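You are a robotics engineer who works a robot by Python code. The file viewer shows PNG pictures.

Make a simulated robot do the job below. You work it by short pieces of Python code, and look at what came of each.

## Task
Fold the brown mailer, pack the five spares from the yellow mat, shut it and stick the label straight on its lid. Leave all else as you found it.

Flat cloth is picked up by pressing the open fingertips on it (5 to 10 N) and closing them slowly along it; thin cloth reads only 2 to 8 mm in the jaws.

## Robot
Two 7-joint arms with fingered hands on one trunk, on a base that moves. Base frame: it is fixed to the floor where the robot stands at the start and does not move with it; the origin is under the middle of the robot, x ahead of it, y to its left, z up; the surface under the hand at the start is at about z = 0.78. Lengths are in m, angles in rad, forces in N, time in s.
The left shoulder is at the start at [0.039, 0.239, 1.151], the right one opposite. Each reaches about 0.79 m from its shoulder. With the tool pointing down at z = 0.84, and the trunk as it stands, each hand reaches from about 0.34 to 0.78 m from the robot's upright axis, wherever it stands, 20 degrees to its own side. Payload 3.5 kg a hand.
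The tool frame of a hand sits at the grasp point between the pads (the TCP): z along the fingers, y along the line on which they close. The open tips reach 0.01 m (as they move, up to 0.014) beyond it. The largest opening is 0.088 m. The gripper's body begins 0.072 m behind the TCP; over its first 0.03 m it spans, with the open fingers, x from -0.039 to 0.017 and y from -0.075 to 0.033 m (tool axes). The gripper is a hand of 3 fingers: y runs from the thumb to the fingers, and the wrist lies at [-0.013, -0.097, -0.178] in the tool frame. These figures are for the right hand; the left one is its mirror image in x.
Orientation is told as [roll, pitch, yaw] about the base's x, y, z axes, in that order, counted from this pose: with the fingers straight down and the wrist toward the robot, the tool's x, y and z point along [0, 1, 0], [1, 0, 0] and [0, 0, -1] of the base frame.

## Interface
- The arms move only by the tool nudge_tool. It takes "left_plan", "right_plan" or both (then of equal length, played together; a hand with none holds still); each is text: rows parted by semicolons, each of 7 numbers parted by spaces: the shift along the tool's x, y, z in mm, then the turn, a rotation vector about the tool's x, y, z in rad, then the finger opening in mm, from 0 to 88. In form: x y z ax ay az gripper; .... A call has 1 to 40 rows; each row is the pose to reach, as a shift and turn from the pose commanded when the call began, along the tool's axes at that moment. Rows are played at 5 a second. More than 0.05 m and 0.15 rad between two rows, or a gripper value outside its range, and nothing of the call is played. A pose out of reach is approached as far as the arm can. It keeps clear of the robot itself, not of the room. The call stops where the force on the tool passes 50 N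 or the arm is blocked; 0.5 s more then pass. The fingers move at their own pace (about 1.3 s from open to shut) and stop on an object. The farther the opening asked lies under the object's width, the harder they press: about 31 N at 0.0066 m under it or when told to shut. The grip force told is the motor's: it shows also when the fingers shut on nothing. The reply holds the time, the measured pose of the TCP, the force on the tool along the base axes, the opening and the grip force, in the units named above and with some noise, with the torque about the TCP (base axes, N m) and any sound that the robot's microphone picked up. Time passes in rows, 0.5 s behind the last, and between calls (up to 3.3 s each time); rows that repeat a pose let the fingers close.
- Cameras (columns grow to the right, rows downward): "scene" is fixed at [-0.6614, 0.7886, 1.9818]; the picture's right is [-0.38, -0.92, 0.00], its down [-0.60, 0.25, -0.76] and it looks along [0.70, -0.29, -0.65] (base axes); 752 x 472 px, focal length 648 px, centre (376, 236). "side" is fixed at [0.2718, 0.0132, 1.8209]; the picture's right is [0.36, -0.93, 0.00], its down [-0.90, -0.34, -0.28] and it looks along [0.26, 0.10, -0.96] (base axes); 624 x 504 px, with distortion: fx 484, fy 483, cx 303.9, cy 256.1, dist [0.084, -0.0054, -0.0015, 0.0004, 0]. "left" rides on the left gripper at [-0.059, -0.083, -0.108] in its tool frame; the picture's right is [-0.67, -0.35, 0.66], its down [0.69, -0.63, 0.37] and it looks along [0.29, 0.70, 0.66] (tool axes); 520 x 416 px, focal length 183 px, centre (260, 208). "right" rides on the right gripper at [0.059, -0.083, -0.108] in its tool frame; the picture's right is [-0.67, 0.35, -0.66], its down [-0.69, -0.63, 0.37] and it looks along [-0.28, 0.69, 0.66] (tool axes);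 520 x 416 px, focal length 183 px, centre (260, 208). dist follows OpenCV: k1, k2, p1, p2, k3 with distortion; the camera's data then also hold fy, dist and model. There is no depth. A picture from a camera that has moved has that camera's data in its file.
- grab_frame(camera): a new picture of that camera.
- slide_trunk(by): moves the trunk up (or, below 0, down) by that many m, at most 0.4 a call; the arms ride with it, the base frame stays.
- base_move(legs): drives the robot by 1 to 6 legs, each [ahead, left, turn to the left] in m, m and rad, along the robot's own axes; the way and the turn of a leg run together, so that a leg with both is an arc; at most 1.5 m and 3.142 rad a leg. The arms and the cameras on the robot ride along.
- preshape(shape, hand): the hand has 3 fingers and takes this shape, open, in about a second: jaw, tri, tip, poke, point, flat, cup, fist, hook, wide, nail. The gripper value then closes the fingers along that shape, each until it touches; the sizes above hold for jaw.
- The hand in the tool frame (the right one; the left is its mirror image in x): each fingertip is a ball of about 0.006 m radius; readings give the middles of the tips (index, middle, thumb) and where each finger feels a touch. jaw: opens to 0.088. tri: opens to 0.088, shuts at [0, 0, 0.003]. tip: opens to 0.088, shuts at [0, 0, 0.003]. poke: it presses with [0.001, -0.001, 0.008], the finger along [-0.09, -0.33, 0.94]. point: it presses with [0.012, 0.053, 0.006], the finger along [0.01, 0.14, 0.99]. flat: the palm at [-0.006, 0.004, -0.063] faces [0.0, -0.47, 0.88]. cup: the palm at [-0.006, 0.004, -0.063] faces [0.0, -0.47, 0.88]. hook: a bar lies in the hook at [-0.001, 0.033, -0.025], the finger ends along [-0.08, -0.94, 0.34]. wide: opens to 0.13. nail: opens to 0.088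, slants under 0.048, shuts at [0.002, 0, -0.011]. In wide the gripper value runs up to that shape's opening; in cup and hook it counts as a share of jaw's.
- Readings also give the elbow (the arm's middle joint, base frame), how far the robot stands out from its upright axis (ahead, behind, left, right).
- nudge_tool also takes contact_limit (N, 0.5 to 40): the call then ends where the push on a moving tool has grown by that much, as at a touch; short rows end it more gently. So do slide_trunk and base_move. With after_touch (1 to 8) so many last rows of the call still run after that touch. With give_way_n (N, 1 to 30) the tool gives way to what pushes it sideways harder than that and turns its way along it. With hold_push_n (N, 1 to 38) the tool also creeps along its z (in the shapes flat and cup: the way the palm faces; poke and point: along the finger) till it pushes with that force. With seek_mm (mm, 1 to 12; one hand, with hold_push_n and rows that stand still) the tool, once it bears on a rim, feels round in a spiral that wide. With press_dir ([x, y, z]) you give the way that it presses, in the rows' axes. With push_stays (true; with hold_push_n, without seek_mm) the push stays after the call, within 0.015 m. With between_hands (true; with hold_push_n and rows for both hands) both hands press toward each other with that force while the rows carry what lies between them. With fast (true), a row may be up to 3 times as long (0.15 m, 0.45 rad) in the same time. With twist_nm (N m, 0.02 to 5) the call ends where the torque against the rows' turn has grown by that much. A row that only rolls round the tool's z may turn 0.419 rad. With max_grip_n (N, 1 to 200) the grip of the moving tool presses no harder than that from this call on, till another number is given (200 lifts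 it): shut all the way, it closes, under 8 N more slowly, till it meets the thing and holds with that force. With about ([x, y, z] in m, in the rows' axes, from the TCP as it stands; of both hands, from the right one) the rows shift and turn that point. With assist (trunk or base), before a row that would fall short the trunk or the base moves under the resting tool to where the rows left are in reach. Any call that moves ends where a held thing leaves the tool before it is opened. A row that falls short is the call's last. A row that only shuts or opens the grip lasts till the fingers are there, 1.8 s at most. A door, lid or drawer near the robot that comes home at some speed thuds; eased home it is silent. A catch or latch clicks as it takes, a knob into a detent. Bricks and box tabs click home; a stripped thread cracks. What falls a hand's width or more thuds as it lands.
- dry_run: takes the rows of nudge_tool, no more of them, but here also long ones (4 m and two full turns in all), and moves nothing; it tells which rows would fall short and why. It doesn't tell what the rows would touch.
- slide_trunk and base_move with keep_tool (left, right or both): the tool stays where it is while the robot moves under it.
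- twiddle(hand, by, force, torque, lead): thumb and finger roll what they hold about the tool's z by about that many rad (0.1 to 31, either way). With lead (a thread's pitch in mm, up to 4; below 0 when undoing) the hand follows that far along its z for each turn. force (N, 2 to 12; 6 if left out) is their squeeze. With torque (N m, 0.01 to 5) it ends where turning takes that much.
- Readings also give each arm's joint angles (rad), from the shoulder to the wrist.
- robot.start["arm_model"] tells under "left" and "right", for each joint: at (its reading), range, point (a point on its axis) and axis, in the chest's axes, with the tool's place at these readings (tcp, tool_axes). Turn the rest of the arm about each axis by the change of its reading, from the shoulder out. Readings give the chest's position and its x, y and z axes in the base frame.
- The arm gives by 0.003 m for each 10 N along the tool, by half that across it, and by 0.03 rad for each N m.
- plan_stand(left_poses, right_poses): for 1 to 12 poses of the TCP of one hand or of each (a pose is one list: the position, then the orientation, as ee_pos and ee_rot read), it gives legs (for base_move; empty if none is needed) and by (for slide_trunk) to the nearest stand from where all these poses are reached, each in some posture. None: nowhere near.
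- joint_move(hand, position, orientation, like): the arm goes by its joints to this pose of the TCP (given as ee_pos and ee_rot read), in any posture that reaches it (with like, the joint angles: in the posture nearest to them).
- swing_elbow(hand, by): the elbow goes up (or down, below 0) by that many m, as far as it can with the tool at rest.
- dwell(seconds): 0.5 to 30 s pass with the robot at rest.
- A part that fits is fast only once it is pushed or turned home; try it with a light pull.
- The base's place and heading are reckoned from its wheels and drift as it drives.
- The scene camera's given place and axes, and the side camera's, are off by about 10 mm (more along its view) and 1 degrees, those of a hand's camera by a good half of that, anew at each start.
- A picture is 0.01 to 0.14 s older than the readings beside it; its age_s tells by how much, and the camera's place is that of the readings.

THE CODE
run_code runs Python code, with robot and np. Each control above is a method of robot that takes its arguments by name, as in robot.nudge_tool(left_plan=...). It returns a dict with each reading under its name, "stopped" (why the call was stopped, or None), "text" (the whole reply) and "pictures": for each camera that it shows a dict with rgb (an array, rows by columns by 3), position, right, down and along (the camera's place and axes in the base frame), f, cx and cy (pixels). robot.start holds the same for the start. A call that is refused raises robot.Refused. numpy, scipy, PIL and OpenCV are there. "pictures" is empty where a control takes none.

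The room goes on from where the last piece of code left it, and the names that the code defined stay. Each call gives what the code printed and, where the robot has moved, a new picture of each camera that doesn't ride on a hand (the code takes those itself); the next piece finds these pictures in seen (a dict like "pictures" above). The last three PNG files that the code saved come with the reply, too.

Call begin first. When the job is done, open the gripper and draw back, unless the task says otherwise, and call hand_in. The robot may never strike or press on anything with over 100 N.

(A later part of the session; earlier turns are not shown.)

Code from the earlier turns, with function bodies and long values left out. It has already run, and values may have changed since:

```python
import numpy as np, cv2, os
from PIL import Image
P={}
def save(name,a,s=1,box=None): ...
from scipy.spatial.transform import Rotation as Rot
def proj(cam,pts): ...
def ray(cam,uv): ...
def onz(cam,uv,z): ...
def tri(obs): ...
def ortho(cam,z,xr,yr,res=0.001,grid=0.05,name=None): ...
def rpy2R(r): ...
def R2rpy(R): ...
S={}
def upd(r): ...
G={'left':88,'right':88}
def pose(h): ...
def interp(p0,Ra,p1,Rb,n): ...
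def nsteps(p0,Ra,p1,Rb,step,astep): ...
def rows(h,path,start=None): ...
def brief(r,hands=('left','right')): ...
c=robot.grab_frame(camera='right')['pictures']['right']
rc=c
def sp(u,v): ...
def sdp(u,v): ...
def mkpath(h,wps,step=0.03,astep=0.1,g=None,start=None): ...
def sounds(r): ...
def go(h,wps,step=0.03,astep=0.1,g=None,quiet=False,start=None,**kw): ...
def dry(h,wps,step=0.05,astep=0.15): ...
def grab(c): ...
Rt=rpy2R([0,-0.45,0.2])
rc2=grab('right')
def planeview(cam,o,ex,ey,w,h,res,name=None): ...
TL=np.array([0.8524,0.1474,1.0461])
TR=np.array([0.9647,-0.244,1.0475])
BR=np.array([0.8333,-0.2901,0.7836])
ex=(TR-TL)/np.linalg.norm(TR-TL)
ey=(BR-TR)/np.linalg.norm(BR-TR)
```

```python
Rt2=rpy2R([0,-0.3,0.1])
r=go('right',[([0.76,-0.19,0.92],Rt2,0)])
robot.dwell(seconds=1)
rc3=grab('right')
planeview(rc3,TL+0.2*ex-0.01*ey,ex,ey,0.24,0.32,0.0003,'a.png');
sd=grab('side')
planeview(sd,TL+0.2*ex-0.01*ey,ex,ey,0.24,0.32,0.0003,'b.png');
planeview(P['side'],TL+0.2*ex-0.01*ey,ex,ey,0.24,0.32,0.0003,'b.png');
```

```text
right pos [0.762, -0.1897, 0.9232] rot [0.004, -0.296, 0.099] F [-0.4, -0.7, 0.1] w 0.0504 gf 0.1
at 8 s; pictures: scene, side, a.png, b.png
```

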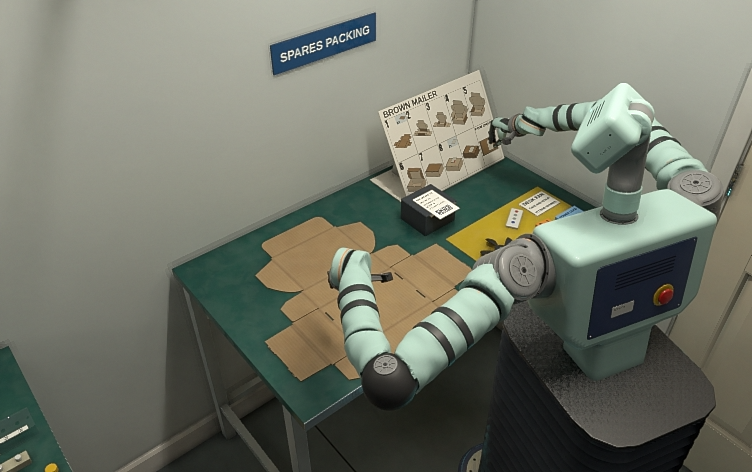

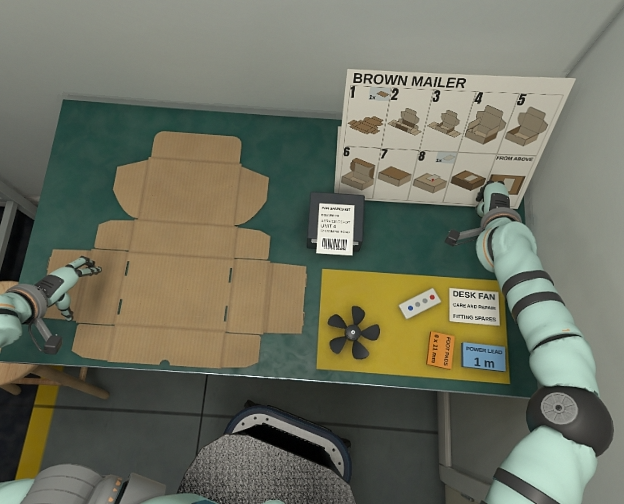

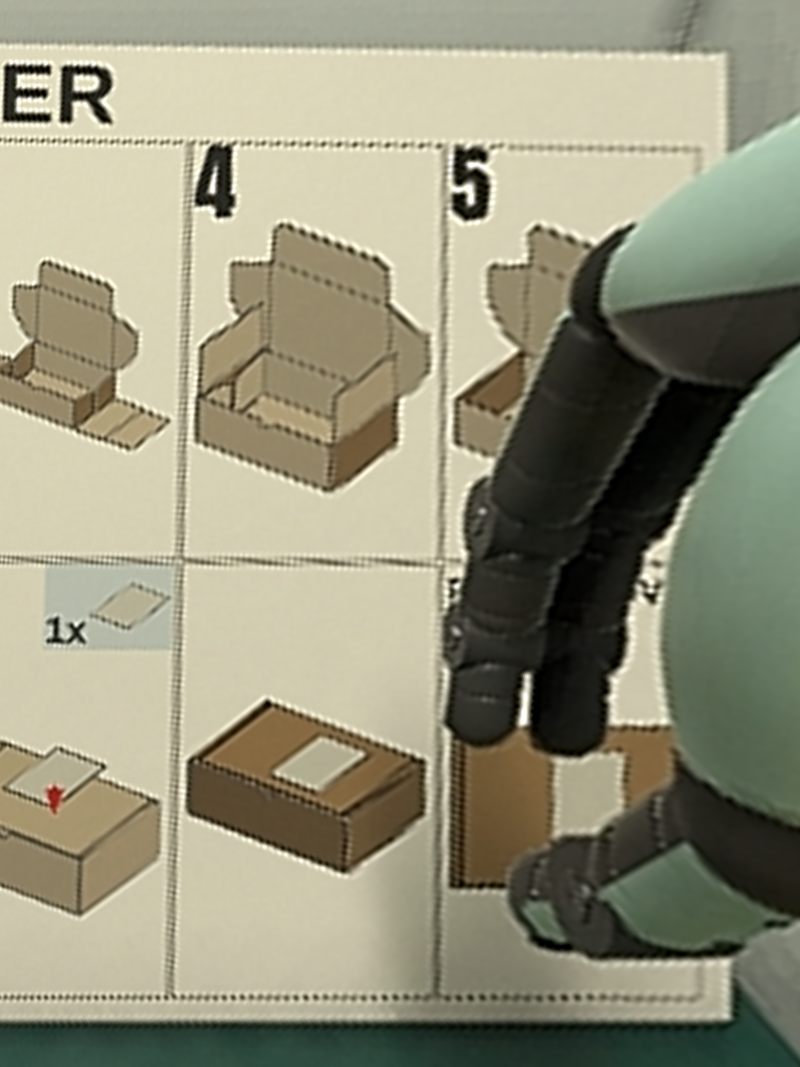

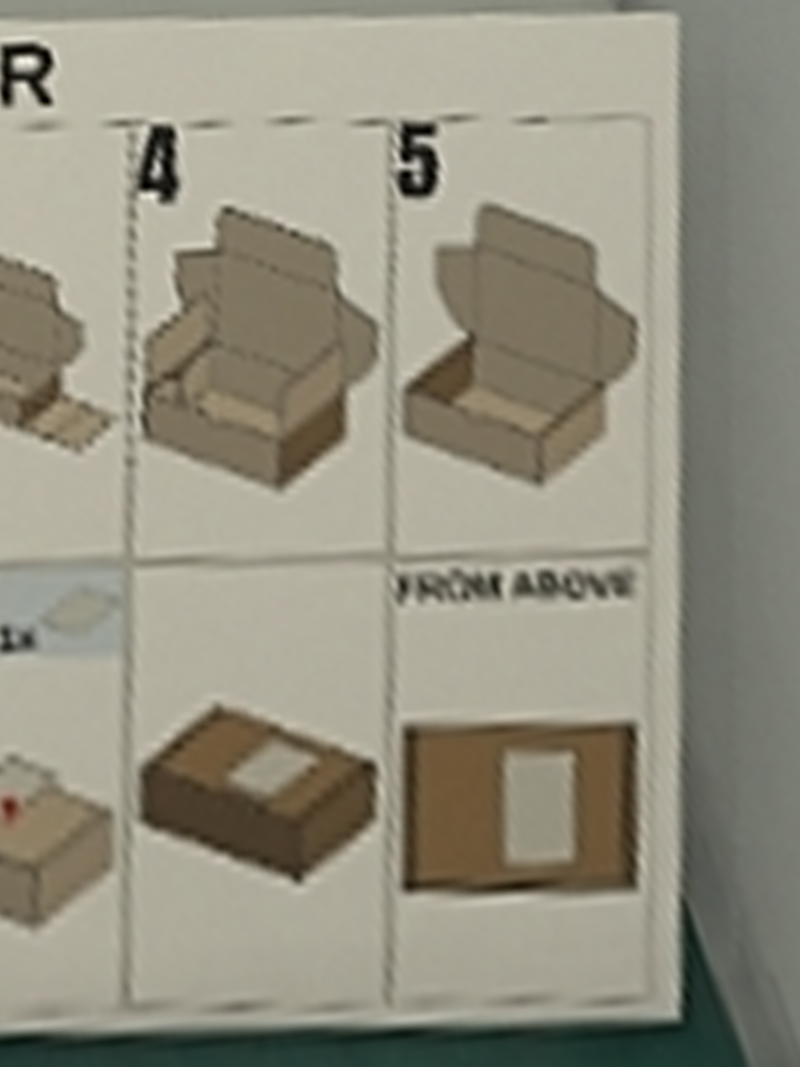

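```python
REF={'side':grab('side'),'scene':grab('scene')}
r=go('right',[([0.62,-0.15,1.02],rpy2R([0,-0.1,0.1]),88),([0.45,-0.15,1.02],rpy2R([0,0,0.0]),88)])
AM=robot.start['arm_model']
def chest():
    return np.array(S['chest position']),np.array(S['chest axes']).T
def fk(h,q,ch=None,full=False):
    m=AM[h];R=np.eye(3);t=np.zeros(3);pts=[];axs=[]
    for i in range(7):
        a=np.array(m['axis'][i]);a=a/np.linalg.norm(a);p=np.array(m['point'][i])
        pts.append(R@p+t);axs.append(R@a)
        Ri=Rot.from_rotvec(a*(q[i]-m['at'][i])).as_matrix()
        t=t+R@(p-Ri@p);R=R@Ri
    tcp=R@np.array(m['tcp'])+t;Rt=R@np.array(m['tool_axes']).T
    cp,cR=ch if ch is not None else chest()
    if full: return cp+cR@tcp,cR@Rt,cp+np.array(pts)@cR.T,np.array(axs)@cR.T
    return cp+cR@tcp,cR@Rt
for h in('left','right'):
    p,R,pts,axs=fk(h,S[h+'_joint angles'],full=True);print(h,S[h+'_joint angles'],p,S[h+'_ee_pos'],R2rpy(R),S[h+'_ee_rot']);print(pts, S[h+'_elbow'])
    print((pts-p)@R)
rc4=grab('right');save('a.png',rc4['rgb'],2)
ortho(REF['side'],0.785,(0.3,0.75),(-0.42,0.15),0.0005,name='b.png');
```

```text
right pos [0.447, -0.1478, 1.0156] rot [-0.009, -0.01, 0.0] F [-0.7, 0.5, -0.4] w 0.0816 gf 0.1
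left [-0.78, 1.23, 0.771, 2.274, 1.531, -1.096, 0.609] [0.3126 0.4627 0.9294] [0.3134, 0.4639, 0.9273] [-0.0018 -0.0011 -0.0009] [-0.002, 0.002, -0.002]
[[ 0.0514  0.1727  1.1426]
 [ 0.0382  0.2384  1.1501]
 [-0.0014  0.319   1.1403]
 [-0.0684  0.5193  1.1145]
 [ 0.0273  0.5242  1.1092]
 [ 0.2155  0.4758  1.1071]
 [ 0.2487  0.4758  1.0631]] [-0.069, 0.5181, 1.1156]
[[-0.2907 -0.2607 -0.213 ]
 [-0.225  -0.2739 -0.2207]
 [-0.1444 -0.3137 -0.211 ]
 [ 0.0559 -0.3808 -0.1857]
 [ 0.0608 -0.2851 -0.1802]
 [ 0.0127 -0.0969 -0.1778]
 [ 0.0128 -0.0637 -0.1338]]
right [2.351, 1.152, -2.122, 2.327, -2.323, 1.145, -1.67] [ 0.4448 -0.1489  1.0175] [0.447, -0.1478, 1.0156] [-0.0063 -0.01    0.0008] [-0.009, -0.01, 0.0]
[[ 0.0514 -0.1733  1.1424]
 [ 0.0699 -0.2307  1.1724]
 [ 0.1201 -0.2833  1.2259]
 [ 0.2607 -0.3899  1.3449]
 [ 0.3068 -0.3173  1.3024]
 [ 0.3461 -0.1605  1.1944]
 [ 0.3797 -0.1607  1.1508]] [0.2632, -0.387, 1.3426]
[[-0.025  -0.3921 -0.1286]
 [-0.0825 -0.3734 -0.1582]
 [-0.1355 -0.3227 -0.2108]
 [-0.2429 -0.181  -0.3277]
 [-0.1701 -0.1353 -0.2852]
 [-0.0127 -0.0969 -0.1778]
 [-0.0126 -0.0638 -0.1339]]
at 11 s; pictures: scene, side, a.png, b.png
```

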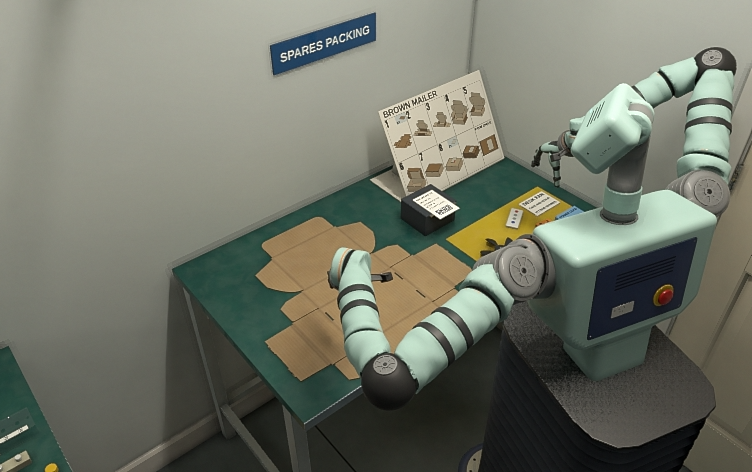

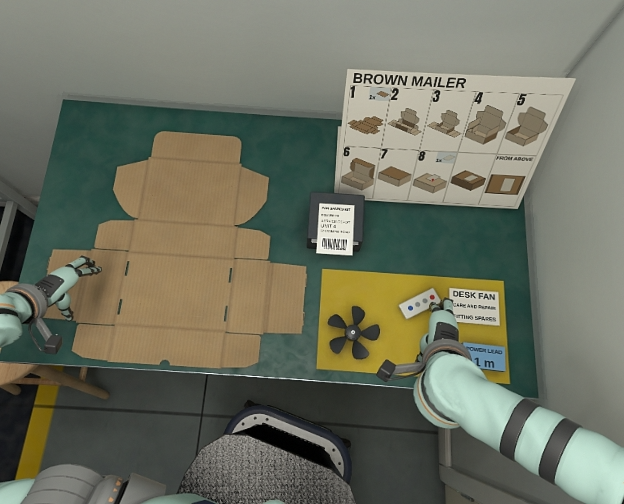

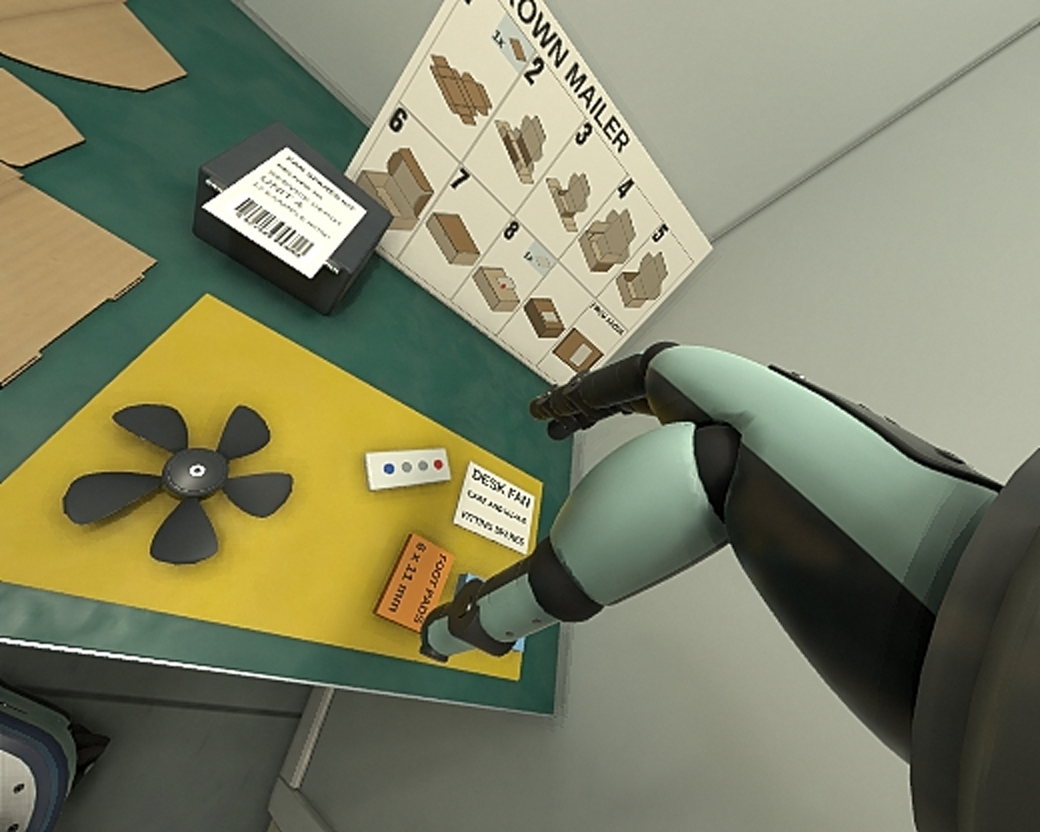

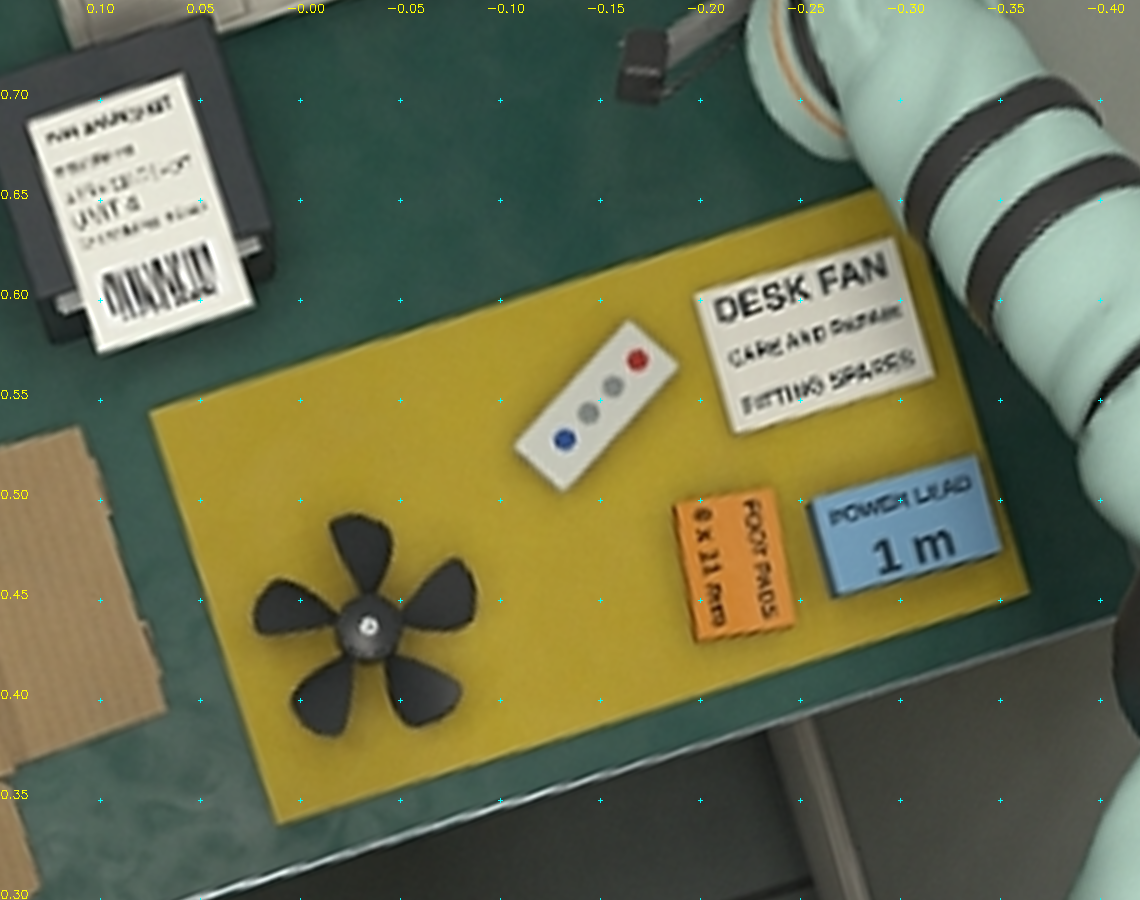

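```python
r=go('left',[([0.36,0.42,1.02],rpy2R([0,0,0])),([0.45,0.22,1.02],rpy2R([0,0,0]))])
print(S['left_joint angles'])
TH=0.293
r=upd(robot.base_move(legs=[[-0.08*np.cos(TH),-0.08*np.sin(TH),0],[0,0,TH],[0,0.228,0]]))
print(r['text'])
```

```text
left pos [0.4509, 0.2199, 1.0211] rot [0.001, -0.001, 0.004] F [0.3, -1.5, -1.1] w 0.0877 gf 0.1
[-0.738, 2.395, 0.942, 2.213, 1.541, -1.04, 1.71]
time_s: 20.4
left_ee_pos: [0.2252, 0.5411, 1.0209]
left_ee_rot: [0.0, -0.001, 0.299]
left_wrist_force: [0.5, -0.1, 0.7]
left_wrist_torque: [0.0, 0.02, -0.01]
left_gripper_width: 0.0877
left_grasp_force: 0.0
left_shape: jaw
left_fingertips: [[-0.0053, 0.0488, 0.0023], [0.0088, 0.0501, 0.003], [0.0004, -0.0502, 0.0013]]
left_joint angles: [-0.738, 2.395, 0.942, 2.213, 1.541, -1.038, 1.71]
left_elbow: [-0.0909, 0.6792, 1.3164]
right_ee_pos: [0.3269, 0.1877, 1.016]
right_ee_rot: [-0.007, -0.005, 0.294]
right_wrist_force: [0.3, -0.8, 0.5]
right_wrist_torque: [-0.01, -0.04, -0.01]
right_gripper_width: 0.0816
right_grasp_force: 0.1
right_shape: jaw
right_fingertips: [[0.0047, 0.0501, 0.0019], [-0.0089, 0.0495, 0.0033], [0.0003, -0.0497, 0.0005]]
right_joint angles: [2.347, 1.154, -2.122, 2.328, -2.321, 1.143, -1.669]
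right_elbow: [0.2189, -0.097, 1.3476]
trunk travel left (down, up): [-0.226, 0.229]
robot x, y, heading: [-0.1427, 0.199, 0.289]
stands out: [0.514, 0.263, 0.518, 0.464]
chest position: [-0.1301, 0.205, 1.1491]
chest axes: [[0.9469, 0.2885, -0.1417], [-0.2915, 0.9566, -0.0007], [0.1354, 0.0419, 0.9899]]
at 21 s; pictures: scene, side
```

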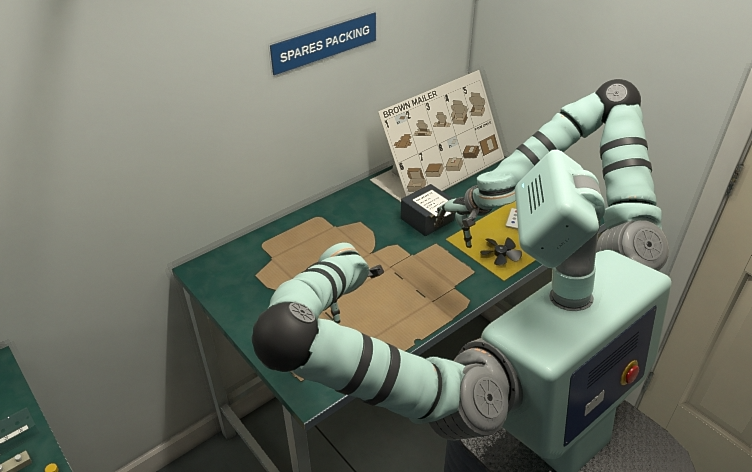

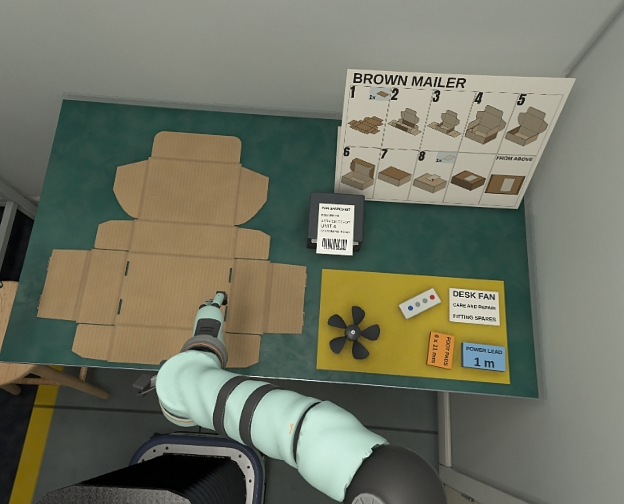

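```python
WO=np.array([0.385,0.355,0.78]);WTH=0.295
WR=Rot.from_euler('z',WTH).as_matrix()
def toW(p): return (np.array(p,float)-WO)@WR
def fromW(p): return WO+np.array(p,float)@WR.T
def pose(h): return toW(S[h+'_ee_pos']),WR.T@rpy2R(S[h+'_ee_rot'])
def force(h): return np.array(S[h+'_wrist_force'])@WR
def chest(): return toW(S['chest position']),WR.T@np.array(S['chest axes']).T
def tips(h):
    p,R=pose(h);return p+np.array(S[h+'_fingertips'])@R.T
def brief(r=None,hands=('left','right')):
    for h in hands:
        p,R=pose(h)
        print(h,'p',np.round(p*1000,1),'rpy',np.round(np.degrees(R2rpy(R)),1),'F',np.round(force(h),1),'w',S[h+'_gripper_width'],'gf',S[h+'_grasp_force'])
    if r is not None and r['stopped']: print('STOPPED',r['stopped'])
def camW(c):
    d=dict(c);d['position']=toW(c['position'])
    for k in('right','down','along'): d[k]=np.array(c[k])@WR
    return d
def grabraw(c):
    r=robot.grab_frame(camera=c); return camW(r['pictures'][c])
def E(roll=0,pitch=0,yaw=0): return rpy2R(np.radians([roll,pitch,yaw]))
def mm(*a): return np.array(a,float)/1000
def hold(h,n=2,g=None,**kw):
    g=G[h] if g is None else g
    r=upd(robot.nudge_tool(**{h+'_plan':'; '.join(['0 0 0 0 0 0 %.1f'%g]*n)},**kw));G[h]=g;sounds(r);return r
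def wait(t=0.5):
    r=upd(robot.dwell(seconds=t));sounds(r);return r
brief()
CAL=[]
def calshot(h):
    wait(0.7);c=grabraw(h);c['h']=h;c['tool']=pose(h);c['tips']=np.array(S[h+'_fingertips']);CAL.append(c);return c
go('left',[(mm(-90,300,240),E(0,0,0))])
for p,R in [(mm(-60,-80,200),E(0,0,30)),(mm(0,-60,130),E(0,15,45)),(mm(40,-120,160),E(0,20,80)),(mm(-30,-150,100),E(0,0,20)),(mm(60,-100,220),E(0,25,10))]:
    go('right',[(p,R)]);print(S['right_joint angles']);calshot('right')
go('right',[(mm(-90,-300,240),E(0,0,0))])
im=np.vstack([np.hstack([CAL[0]['rgb'],CAL[1]['rgb']]),np.hstack([CAL[2]['rgb'],CAL[3]['rgb']])]);save('a.png',im)
```

```text
left p [-98.8 224.5 240.9] rpy [ 0.  -0.1  0.2] F [ 0.4 -0.2  0.7] w 0.0877 gf 0.0
right p [-104.2 -143.2  236. ] rpy [-0.4 -0.3 -0.1] F [ 0.1 -0.9  0.5] w 0.0816 gf 0.1
left p [-93.4 300.6 240. ] rpy [ 0.  -0.1  0.2] F [-0.4  0.2  0.4] w 0.0877 gf 0.1
right p [-57.8 -79.7 201. ] rpy [-0.   0.1 30.3] F [-0.   0.9  0.5] w 0.0816 gf 0.0
[2.168, 1.011, -2.066, 2.065, -2.185, 0.684, -2.046]
right p [ -3.1 -60.9 130.5] rpy [-0.8 14.2 43.7] F [-1.2  0.6 -0.7] w 0.0816 gf 0.0
[1.847, 0.771, -1.827, 1.539, -1.684, 0.873, -3.004]
   >> right hand out of reach, approached as far as the arm can: row 1 (row 1: joint 7 at its end (1 is at the shoulder); short by 0.012 m and 0.105 rad)
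right p [ -2.8 -60.9 130.4] rpy [-0.9 14.2 43.7] F [ 0.5 -0.3 -0.2] w 0.0816 gf 0.0
[1.847, 0.773, -1.827, 1.541, -1.686, 0.871, -3.0]
right p [ -31.5 -148.6   99.2] rpy [ 0.1  0.2 20.2] F [-0.9 -0.5  0.3] w 0.0816 gf 0.1
[1.703, 1.1, -1.861, 1.974, -2.545, 0.826, -2.012]
right p [  58.7 -100.4  221.7] rpy [-0.1 25.   9.7] F [-0.4 -0.3 -1. ] w 0.0816 gf 0.1
[1.969, 0.668, -1.834, 1.073, -1.553, 1.382, -2.986]
right p [ -89.1 -299.2  237.8] rpy [ 0.2 -0.2  0.4] F [ 0.2  0.4 -0.2] w 0.0816 gf 0.0
at 39 s; pictures: scene, side, a.png
```

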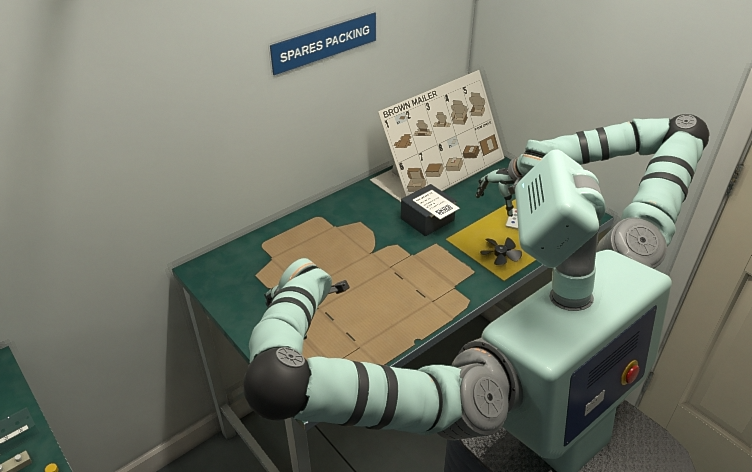

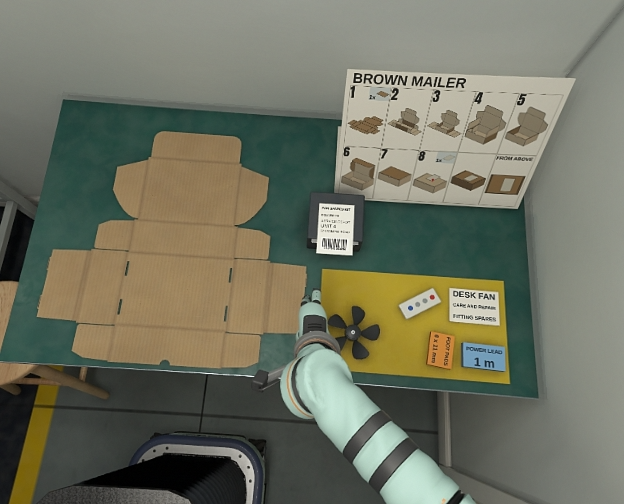

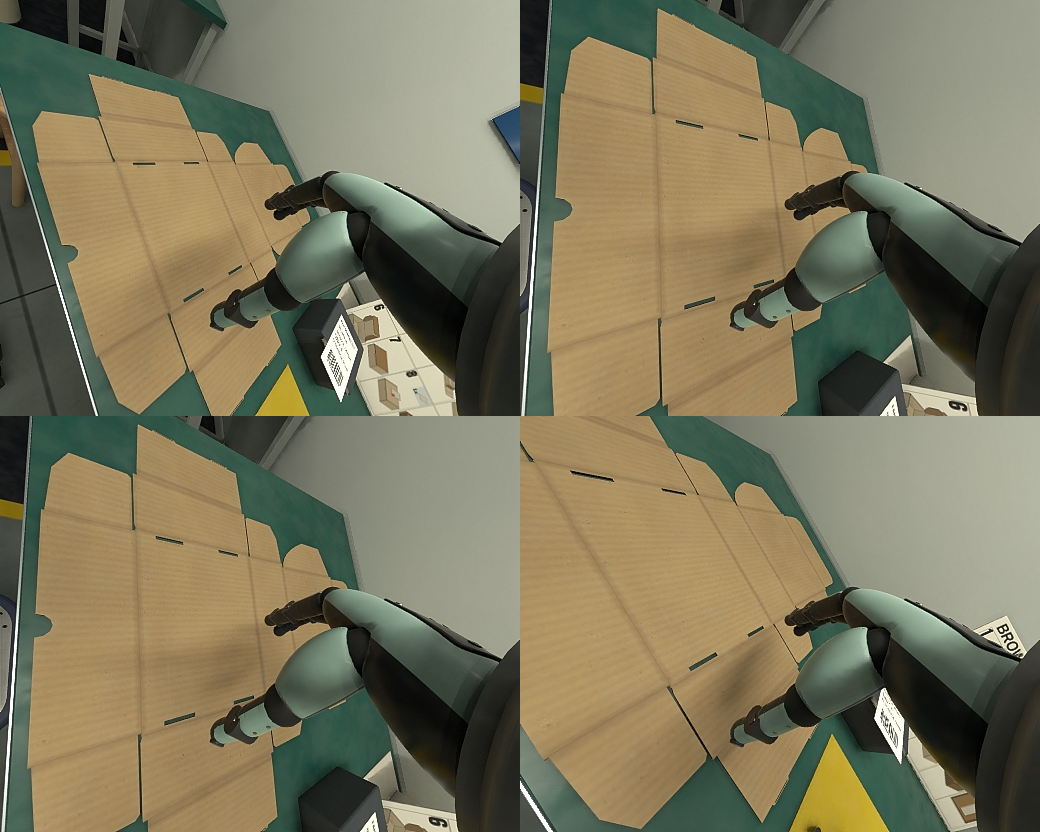

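```python
for p,R in [(mm(-60,80,200),E(0,0,-20)),(mm(0,60,130),E(0,10,-30)),(mm(-30,150,100),E(0,0,-20)),(mm(60,130,200),E(0,15,0)),(mm(-50,30,110),E(0,-10,10))]:
    go('left',[(p,R)]);print(S['left_joint angles']);calshot('left')
go('left',[(mm(-90,300,240),E(0,0,0))])
wait(0.5)
SIDE0=grabraw('side');SCENE0=grabraw('scene')
ortho(SIDE0,0.003,(-0.2,0.42),(-0.32,0.32),0.0006,name='a.png');
ims=[ortho(c,0.003,(-0.2,0.42),(-0.32,0.32),0.0015,grid=0.1) for c in [CAL[i] for i in (0,1,4,5,6,8)]]
save('b.png',np.vstack([np.hstack(ims[:3]),np.hstack(ims[3:])]))
```

```text
>> left hand out of reach, approached as far as the arm can: row 6 (row 6: joint 1, 2 at its end (1 is at the shoulder); short by 0.02 m and 0.035 rad)
left p [-72.3 155.  213.7] rpy [  0.    0.1 -13.6] F [ 0.1  0.2 -1. ] w 0.0877 gf 0.1
[-1.145, 2.553, 1.323, 2.053, 1.457, -1.03, 1.536]
   >> left hand out of reach, approached as far as the arm can: row 1 (row 1: joint 1, 2 at its end (1 is at the shoulder); short by 0.028 m and 0.07 rad)
left p [-71.4 154.6 212.5] rpy [  0.    0.1 -13.6] F [-1.3  1.5 -0.2] w 0.0877 gf 0.2
[-1.148, 2.559, 1.321, 2.047, 1.454, -1.026, 1.536]
   >> left hand out of reach, approached as far as the arm can: row 1 (row 1: joint 1, 2 at its end (1 is at the shoulder); short by 0.031 m and 0.035 rad)
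left p [-71.5 154.7 212.5] rpy [  0.    0.1 -13.6] F [-0.2  0.1  0.2] w 0.0877 gf 0.1
[-1.148, 2.559, 1.321, 2.047, 1.454, -1.026, 1.536]
   >> left hand out of reach, approached as far as the arm can: row 1 (row 1: joint 1, 2 at its end (1 is at the shoulder); short by 0.027 m and 0.07 rad)
left p [-71.5 154.7 212.5] rpy [  0.    0.1 -13.6] F [ 0.   0.4 -0.7] w 0.0877 gf 0.1
[-1.148, 2.559, 1.321, 2.047, 1.454, -1.026, 1.536]
   >> left hand out of reach, approached as far as the arm can: row 1 (row 1: joint 1, 2 at its end (1 is at the shoulder); short by 0.027 m and 0.07 rad)
left p [-71.5 154.7 212.4] rpy [  0.    0.1 -13.6] F [ 1.  -0.1  0. ] w 0.0877 gf 0.1
[-1.148, 2.559, 1.321, 2.047, 1.454, -1.026, 1.536]
left p [-89.6 300.  242. ] rpy [-0.1 -0.1 -0.4] F [-0.2  0.5  0.3] w 0.0877 gf 0.0
at 52 s; pictures: scene, side, a.png, b.png
```

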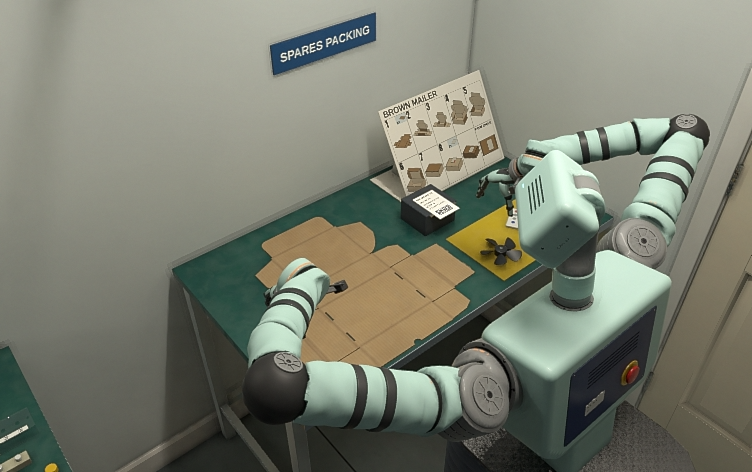

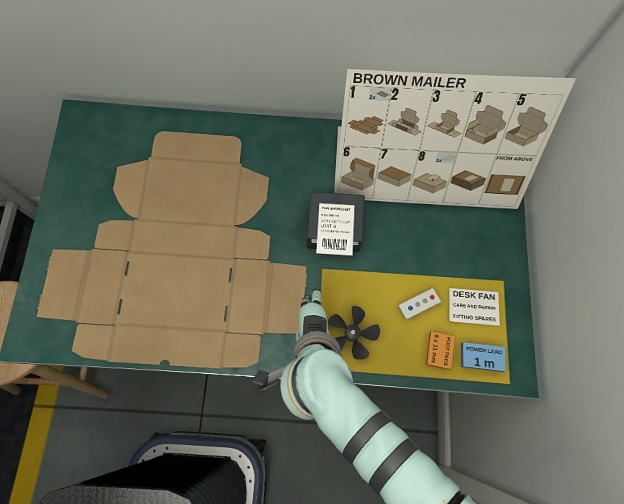

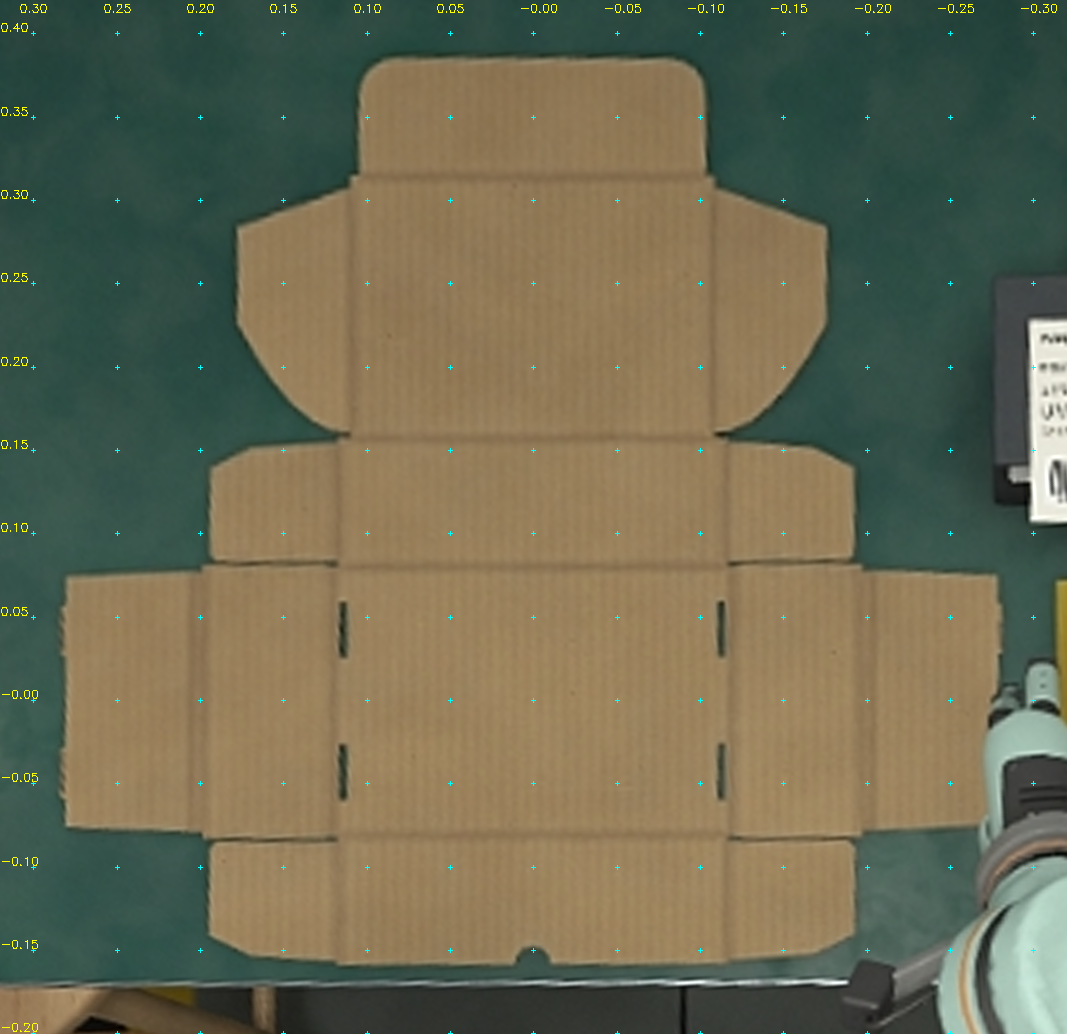

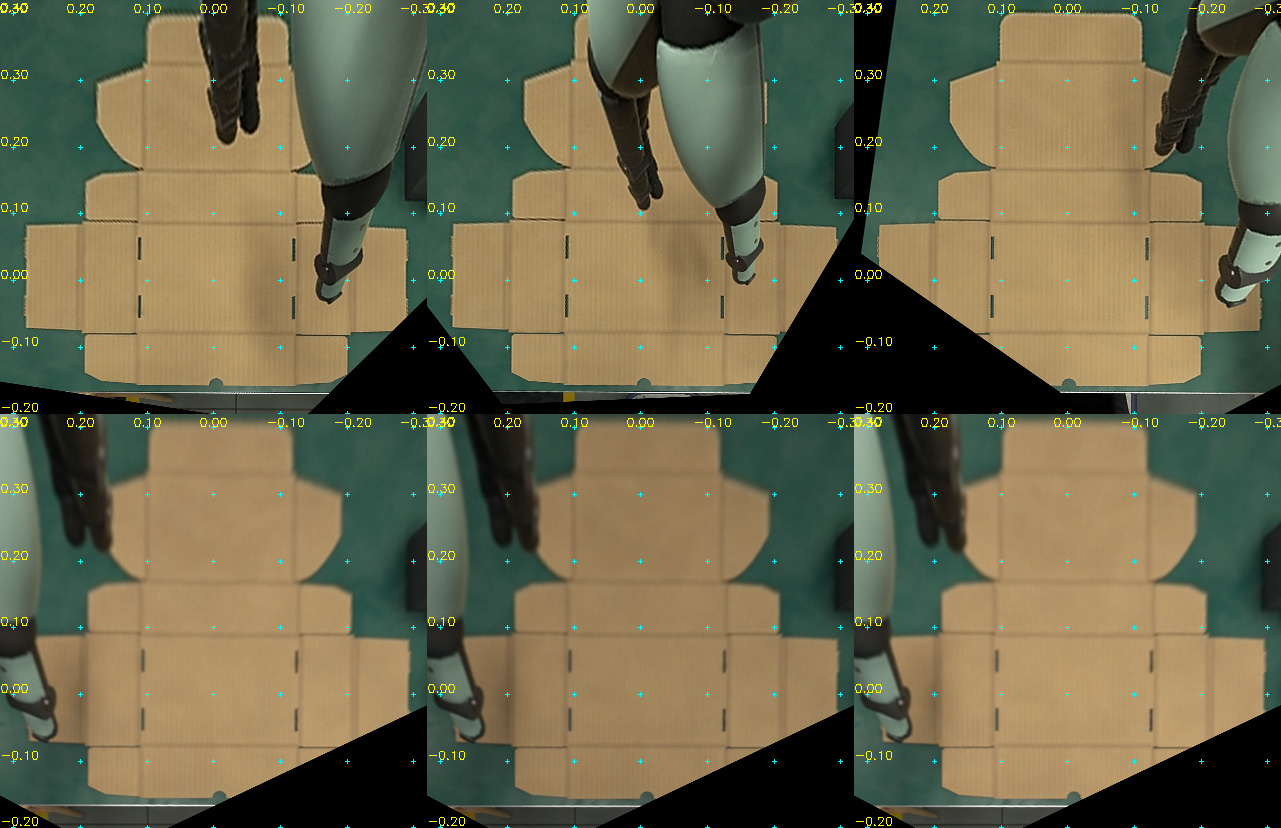

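```python
LIM=np.array(AM['left']['range'])
def ik(h,p,R,q0,it=60,center=0.0,ch=None):
    q=np.array(q0,float);mid=LIM.mean(1);half=(LIM[:,1]-LIM[:,0])/2
    ch=ch or chest()
    for _ in range(it):
        t,Q,pts,axs=fk(h,q,ch,full=True)
        e=np.r_[p-t,0.2*Rot.from_matrix(R@Q.T).as_rotvec()]
        J=np.vstack([np.cross(axs,t-pts).T,0.2*axs.T])
        Jp=J.T@np.linalg.inv(J@J.T+1e-4*np.eye(6))
        dq=Jp@e
        if center: dq+=(np.eye(7)-np.linalg.pinv(J)@J)@(-center*((q-mid)/half)**5)
        if np.abs(dq).max()>0.3: dq*=0.3/np.abs(dq).max()
        q=np.clip(q+dq,LIM[:,0],LIM[:,1])
        if np.abs(dq).max()<1e-4: break
    t,Q,pts,axs=fk(h,q,ch,full=True)
    return q,np.linalg.norm(p-t)+0.2*np.linalg.norm(Rot.from_matrix(R@Q.T).as_rotvec()),pts
def margin(q): return np.minimum(q-LIM[:,0],LIM[:,1]-q).min()
def iks(h,p,R,n=40,show=True):
    rng=np.random.default_rng(0);out=[]
    for i in range(n):
        q,e,pts=ik(h,p,R,rng.uniform(LIM[:,0],LIM[:,1]),it=80,center=0.3)
        if e<0.002 and not any(np.abs(q-o[0]).max()<0.4 for o in out): out.append((q,pts))
    if show:
        for q,pts in out: print(np.round(q,2),'m %.2f'%margin(q),'elbow',np.round(pts[3],2))
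    return out
print(chest())
iks('left',mm(0,150,200),E(0,0,0));print();iks('right',mm(0,-150,200),E(0,0,0));
print(S['left_joint angles'],S['right_joint angles'])
```

```text
(array([-0.5353,  0.0055,  0.3678]), array([[ 0.9899, -0.0007,  0.1422],
       [ 0.0007,  1.    ,  0.0001],
       [-0.1422,  0.    ,  0.9898]]))
[ 1.96  1.05 -1.85  1.91 -2.33  1.13 -1.96] m 0.54 elbow [-0.24  0.39  0.49]
[ 0.87  0.08 -0.02  1.88  0.99 -2.51  1.24] m 0.35 elbow [-0.27  0.23  0.16]
[ 1.35  0.99 -1.04  1.9   1.43 -1.7   1.72] m 0.61 elbow [-0.23  0.42  0.35]
[ 0.89 -0.19  0.21  1.88  1.91  2.42  2.16] m 0.21 elbow [-0.28  0.15  0.16]
[ 0.94  0.51 -0.36  1.88  1.31 -2.31  1.56] m 0.55 elbow [-0.25  0.34  0.21]

[ 1.96  1.07 -1.85  1.92 -2.33  1.13 -1.97] m 0.53 elbow [-0.24 -0.39  0.49]
[ 0.86  0.06  0.03  1.89  0.96 -2.52  1.19] m 0.34 elbow [-0.27 -0.22  0.15]
[ 1.34  1.01 -1.03  1.91  1.44 -1.69  1.7 ] m 0.60 elbow [-0.24 -0.41  0.35]
[ 0.9  -0.19  0.23  1.89  1.9   2.43  2.13] m 0.21 elbow [-0.28 -0.15  0.16]
[-0.819, 2.173, 0.962, 2.133, 1.578, -0.998, 1.375] [2.15, 1.714, -2.046, 2.257, -2.224, 1.049, -2.306]
at 52 s; pictures: none, as the robot has not moved
```

```python
def jm(h,p,R,like=None):
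    kw={} if like is None else {'like':[float(x) for x in like]}
    r=upd(robot.joint_move(hand=h,position=[float(x) for x in fromW(p)],orientation=[float(x) for x in R2rpy(WR@R)],**kw));sounds(r);brief(r,[h]);print(S[h+'_joint angles']);return r
QB=[1.6,1.1,-1.4,1.95,1.1,-1.4,1.5]
for h,s in(('left',1),('right',-1)):
    try: jm(h,mm(-40,s*260,260),E(0,0,0),QB)
    except robot.Refused as e: print(h,'refused',e)
```

```text
left p [-39.1 260.3 260.5] rpy [-0.1  0.4  0.1] F [-0.9 -0.1  0.4] w 0.0877 gf 0.1
[1.609, 1.477, -1.309, 2.087, 1.62, -1.368, 1.491]
right p [ -41.2 -260.2  258.4] rpy [-0.2  0.1  0. ] F [-0.6 -0.6  0.4] w 0.0816 gf 0.1
[1.59, 1.504, -1.297, 2.091, 1.613, -1.349, 1.461]
at 62 s; pictures: scene, side
```

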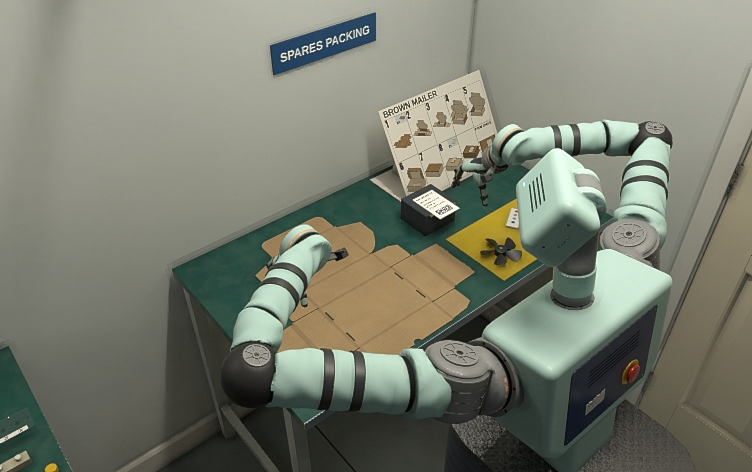

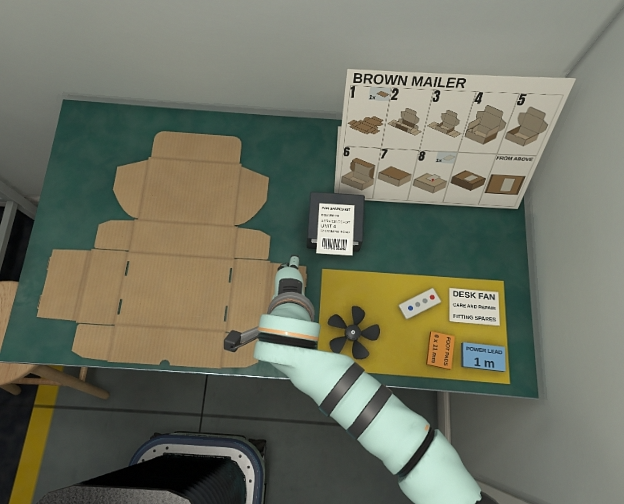

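```python
CAL=CAL[:6]
for p,R in [(mm(0,60,130),E(0,10,-40)),(mm(40,120,160),E(0,10,-80)),(mm(-30,150,100),E(0,0,-20)),(mm(100,130,180),E(0,15,0)),(mm(-50,30,110),E(0,-10,10))]:
    go('left',[(p,R)]);print(S['left_joint angles']);calshot('left')
go('left',[(mm(-40,280,240),E(0,0,0))])
for p,R in [(mm(40,-120,160),E(0,10,80)),(mm(-50,-30,110),E(0,-10,-10)),(mm(150,-60,150),E(0,0,20))]:
    go('right',[(p,R)]);print(S['right_joint angles']);calshot('right')
go('right',[(mm(-90,-330,240),E(0,0,0))])
wait(0.5);SIDE0=grabraw('side');SCENE0=grabraw('scene')
```

```text
left p [ -1.7  62.2 131. ] rpy [  0.1  10.1 -40.2] F [ 0.3 -0.3  0.2] w 0.0877 gf 0.1
[1.492, 0.782, -1.332, 1.583, 1.627, -1.192, 0.805]
left p [ 38.4 119.3 160.6] rpy [  0.1   9.9 -79.9] F [-0.6  0.3 -0.1] w 0.0877 gf 0.1
[1.438, 0.757, -1.108, 1.199, 2.173, -1.463, -0.307]
left p [-29.4 151.3  99.5] rpy [  0.1  -0.2 -20.2] F [-1.   0.4 -0.6] w 0.0877 gf 0.0
[1.216, 1.065, -1.232, 1.963, 1.14, -1.178, 1.328]
left p [ 99.2 129.7 180.5] rpy [ 0.2 14.7  0.2] F [1.  0.2 0. ] w 0.0877 gf 0.1
[1.585, 0.665, -1.232, 1.086, 1.73, -1.541, 1.232]
left p [-51.2  33.8 110.1] rpy [ -0.2 -10.1  10.1] F [-0.2  1.  -0.3] w 0.0877 gf 0.2
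[1.532, 0.602, -1.532, 1.927, 1.223, -1.932, 2.566]
left p [-37.5 277.7 241.7] rpy [ 0.2  0.2 -0.1] F [-1.2 -0.9 -0.4] w 0.0877 gf 0.0
right p [  40.1 -117.7  160.7] rpy [ 0.2  9.7 79.7] F [-0.5 -1.1  0.1] w 0.0816 gf 0.0
[1.456, 0.78, -1.15, 1.192, 2.211, -1.436, -0.337]
right p [-47.3 -30.  110.5] rpy [  0.  -10.1  -9.9] F [ 0.6 -0.6 -0.4] w 0.0816 gf 0.1
[1.405, 0.609, -1.398, 1.937, 1.187, -2.026, 2.494]
right p [148.1 -62.  151.1] rpy [-0.  -0.1 19.4] F [-0.5  0.1 -0.1] w 0.0816 gf 0.0
[1.518, 0.517, -1.194, 0.923, 1.475, -1.089, 0.752]
right p [ -92.2 -328.5  237.9] rpy [0. 0. 0.] F [-0.8  0.   0. ] w 0.0816 gf 0.1
at 99 s; pictures: scene, side
```

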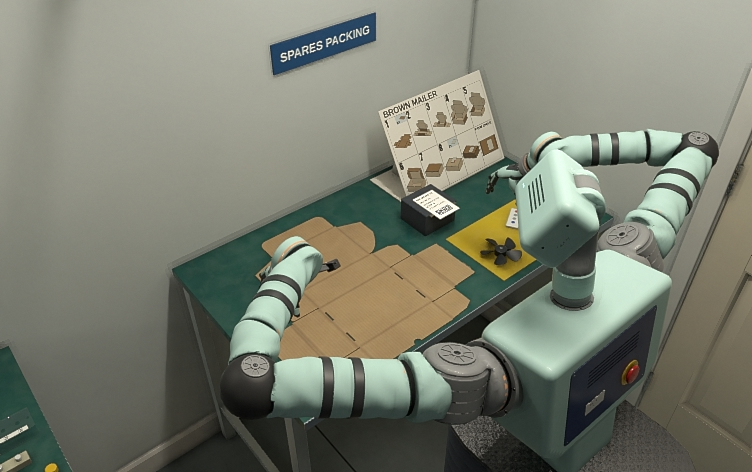

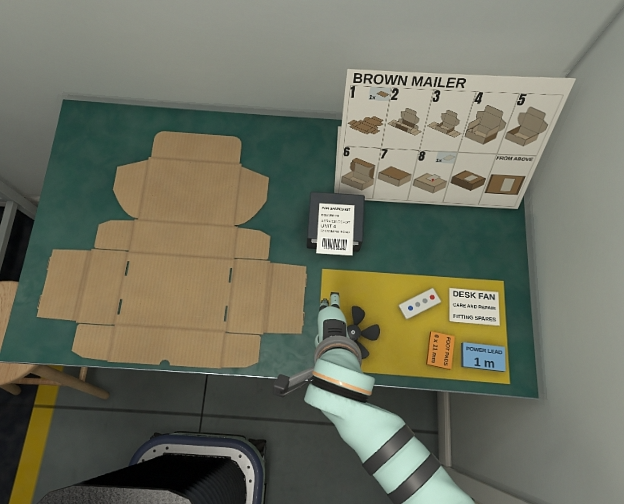

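```python
from scipy.optimize import least_squares
FE=np.array([(42,114),(-43,114),(42,-113),(-43,-113),(-152,0),(74,280),(-75,280),(74,-278),(-75,-278),(82,195),(-83,195),(82,-195),(-83,-195),(140,194),(140,-192),(-140,194),(-140,-192),(283,177),(283,-176),(312,108),(312,-107),(160,118),(160,-118),(378,98),(378,-97)])/1000
def patch(cam,xy,half,z=0.003,res=0.0005):
    im=ortho(cam,z,(xy[0]-half,xy[0]+half),(xy[1]-half,xy[1]+half),res,grid=0).astype(np.float32)
    return cv2.GaussianBlur(im[...,0],(0,0),2)
def camR(c): 
    M=np.stack([c['right'],c['down'],c['along']],1);U,_,Vt=np.linalg.svd(M);return U@Vt
def adj(c,x):
    d=dict(c);M=camR(c);d['position']=c['position']+M@x[:3];M=M@Rot.from_rotvec(x[3:6]).as_matrix()
    d['right'],d['down'],d['along']=M.T;return d
views=[('side',SIDE0),('scene',SCENE0)]+[(c['h'],c) for c in CAL]
OBS=[]
for j,xy in enumerate(FE):
    T=patch(SIDE0,xy,0.024)
    for i,(n,c) in enumerate(views):
        uv=proj(c,[[*xy,0.003]])[0];Hh,Ww=c['rgb'].shape[:2]
        if not(12<uv[0]<Ww-12 and 12<uv[1]<Hh-12): continue
        I=patch(c,xy,0.044)
        m=cv2.matchTemplate(I,T,cv2.TM_CCOEFF_NORMED);_,mx,_,loc=cv2.minMaxLoc(m)
        if mx<0.85 or min(loc)==0 or loc[0]>=m.shape[1]-1 or loc[1]>=m.shape[0]-1: continue
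        q=[xy[0]+0.02-loc[1]*0.0005,xy[1]+0.02-loc[0]*0.0005,0.003]
        OBS.append((i,j,proj(c,[q])[0]))
print(len(OBS),np.bincount([o[0] for o in OBS]))
names=['side','scene','left','right']
def res(x,pr=True):
    cs=[adj(c,x[6*names.index(n):][:6]) for n,c in views]
    z=x[24];pts=np.c_[x[25:].reshape(-1,2),np.full(len(FE),z)]
    out=[]
    for i in range(len(views)):
        o=[a for a in OBS if a[0]==i]
        if o: out.append((proj(cs[i],pts[[a[1] for a in o]])-np.array([a[2] for a in o])).ravel()/0.6)
    if pr:
        out.append(x[:24]/np.array([.015]*3+[.02]*3+[.015]*3+[.02]*3+[.005]*3+[.01]*3+[.005]*3+[.01]*3))
    return np.concatenate(out)
x0=np.r_[np.zeros(24),0.003,FE.ravel()]
sol=least_squares(res,x0,loss='soft_l1',x_scale=0.01)
print('rms px',np.sqrt(np.mean(res(x0,False)**2))*0.6,np.sqrt(np.mean(res(sol.x,False)**2))*0.6,np.median(np.abs(res(sol.x,False)))*0.6)
print(sol.x[:24].reshape(4,6),sol.x[24]);print(np.round(np.c_[FE,sol.x[25:].reshape(-1,2)]*1000,1))
```

```text
248 [25 17 19 16 16 16 20 16 16 16 11 12 10 17 14  7]
rms px 4.035492704761384 0.5857445036256373 0.19823929627821713
[[ 0.003  -0.0016 -0.009   0.0055  0.0048  0.0045]
 [-0.0078  0.0052  0.0031  0.0072  0.0038  0.0036]
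 [-0.004   0.0025  0.0095  0.0015  0.0091 -0.0016]
 [ 0.0017 -0.0026  0.0077 -0.0007 -0.002  -0.004 ]] 0.0019201979686504181
[[  42.   114.    52.3  110.2]
 [ -43.   114.   -33.9  110.4]
 [  42.  -113.    50.6 -118.6]
 [ -43.  -113.   -35.1 -118.3]
 [-152.     0.  -144.1   -3.3]
 [  74.   280.    85.8  277.2]
 [ -75.   280.   -65.   278.4]
 [  74.  -278.    83.4 -285.7]
 [ -75.  -278.   -69.  -285.3]
 [  82.   195.    92.9  191.5]
 [ -83.   195.   -73.3  192.9]
 [  82.  -195.    91.  -201.9]
 [ -83.  -195.   -76.2 -200.6]
 [ 140.   194.   151.4  191. ]
 [ 140.  -192.   150.4 -199.1]
 [-140.   194.  -131.2  191.7]
 [-140.  -192.  -134.  -198.2]
 [ 283.   177.   296.4  173.5]
 [ 283.  -176.   295.5 -183.6]
 [ 312.   108.   325.5  104. ]
 [ 312.  -107.   324.2 -113.9]
 [ 160.   118.   171.4  114.2]
 [ 160.  -118.   169.6 -124.8]
 [ 378.    98.   391.9   93.8]
 [ 378.   -97.   391.7 -103.8]]
at 99 s; pictures: none, as the robot has not moved
```

```python
CX={n:sol.x[6*i:6*i+6].copy() for i,n in enumerate(names)}
def grab(n):
    c=adj(grabraw(n),CX[n]);c['name']=n;return c
side0=adj(SIDE0,CX['side'])
F=sol.x[25:].reshape(-1,2)
ctr=F[:4].mean(0);print(ctr, np.degrees(np.arctan2(*((F[[0,1,5,6,9,10]].mean(0)-F[[2,3,7,8,11,12]].mean(0))))))
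cs=[adj(c,CX[c['h']]) for c in CAL]
ortho(cs[3],0.002,(-0.17,0.18),(-0.30,0.0),0.0003,grid=0.02,name='a.png');
ortho(cs[13],0.002,(0.12,0.41),(-0.2,0.2),0.00035,grid=0.02,name='b.png');
```

```text
[ 0.0085 -0.004 ] 0.33651427167481
at 99 s; pictures: a.png, b.png
```

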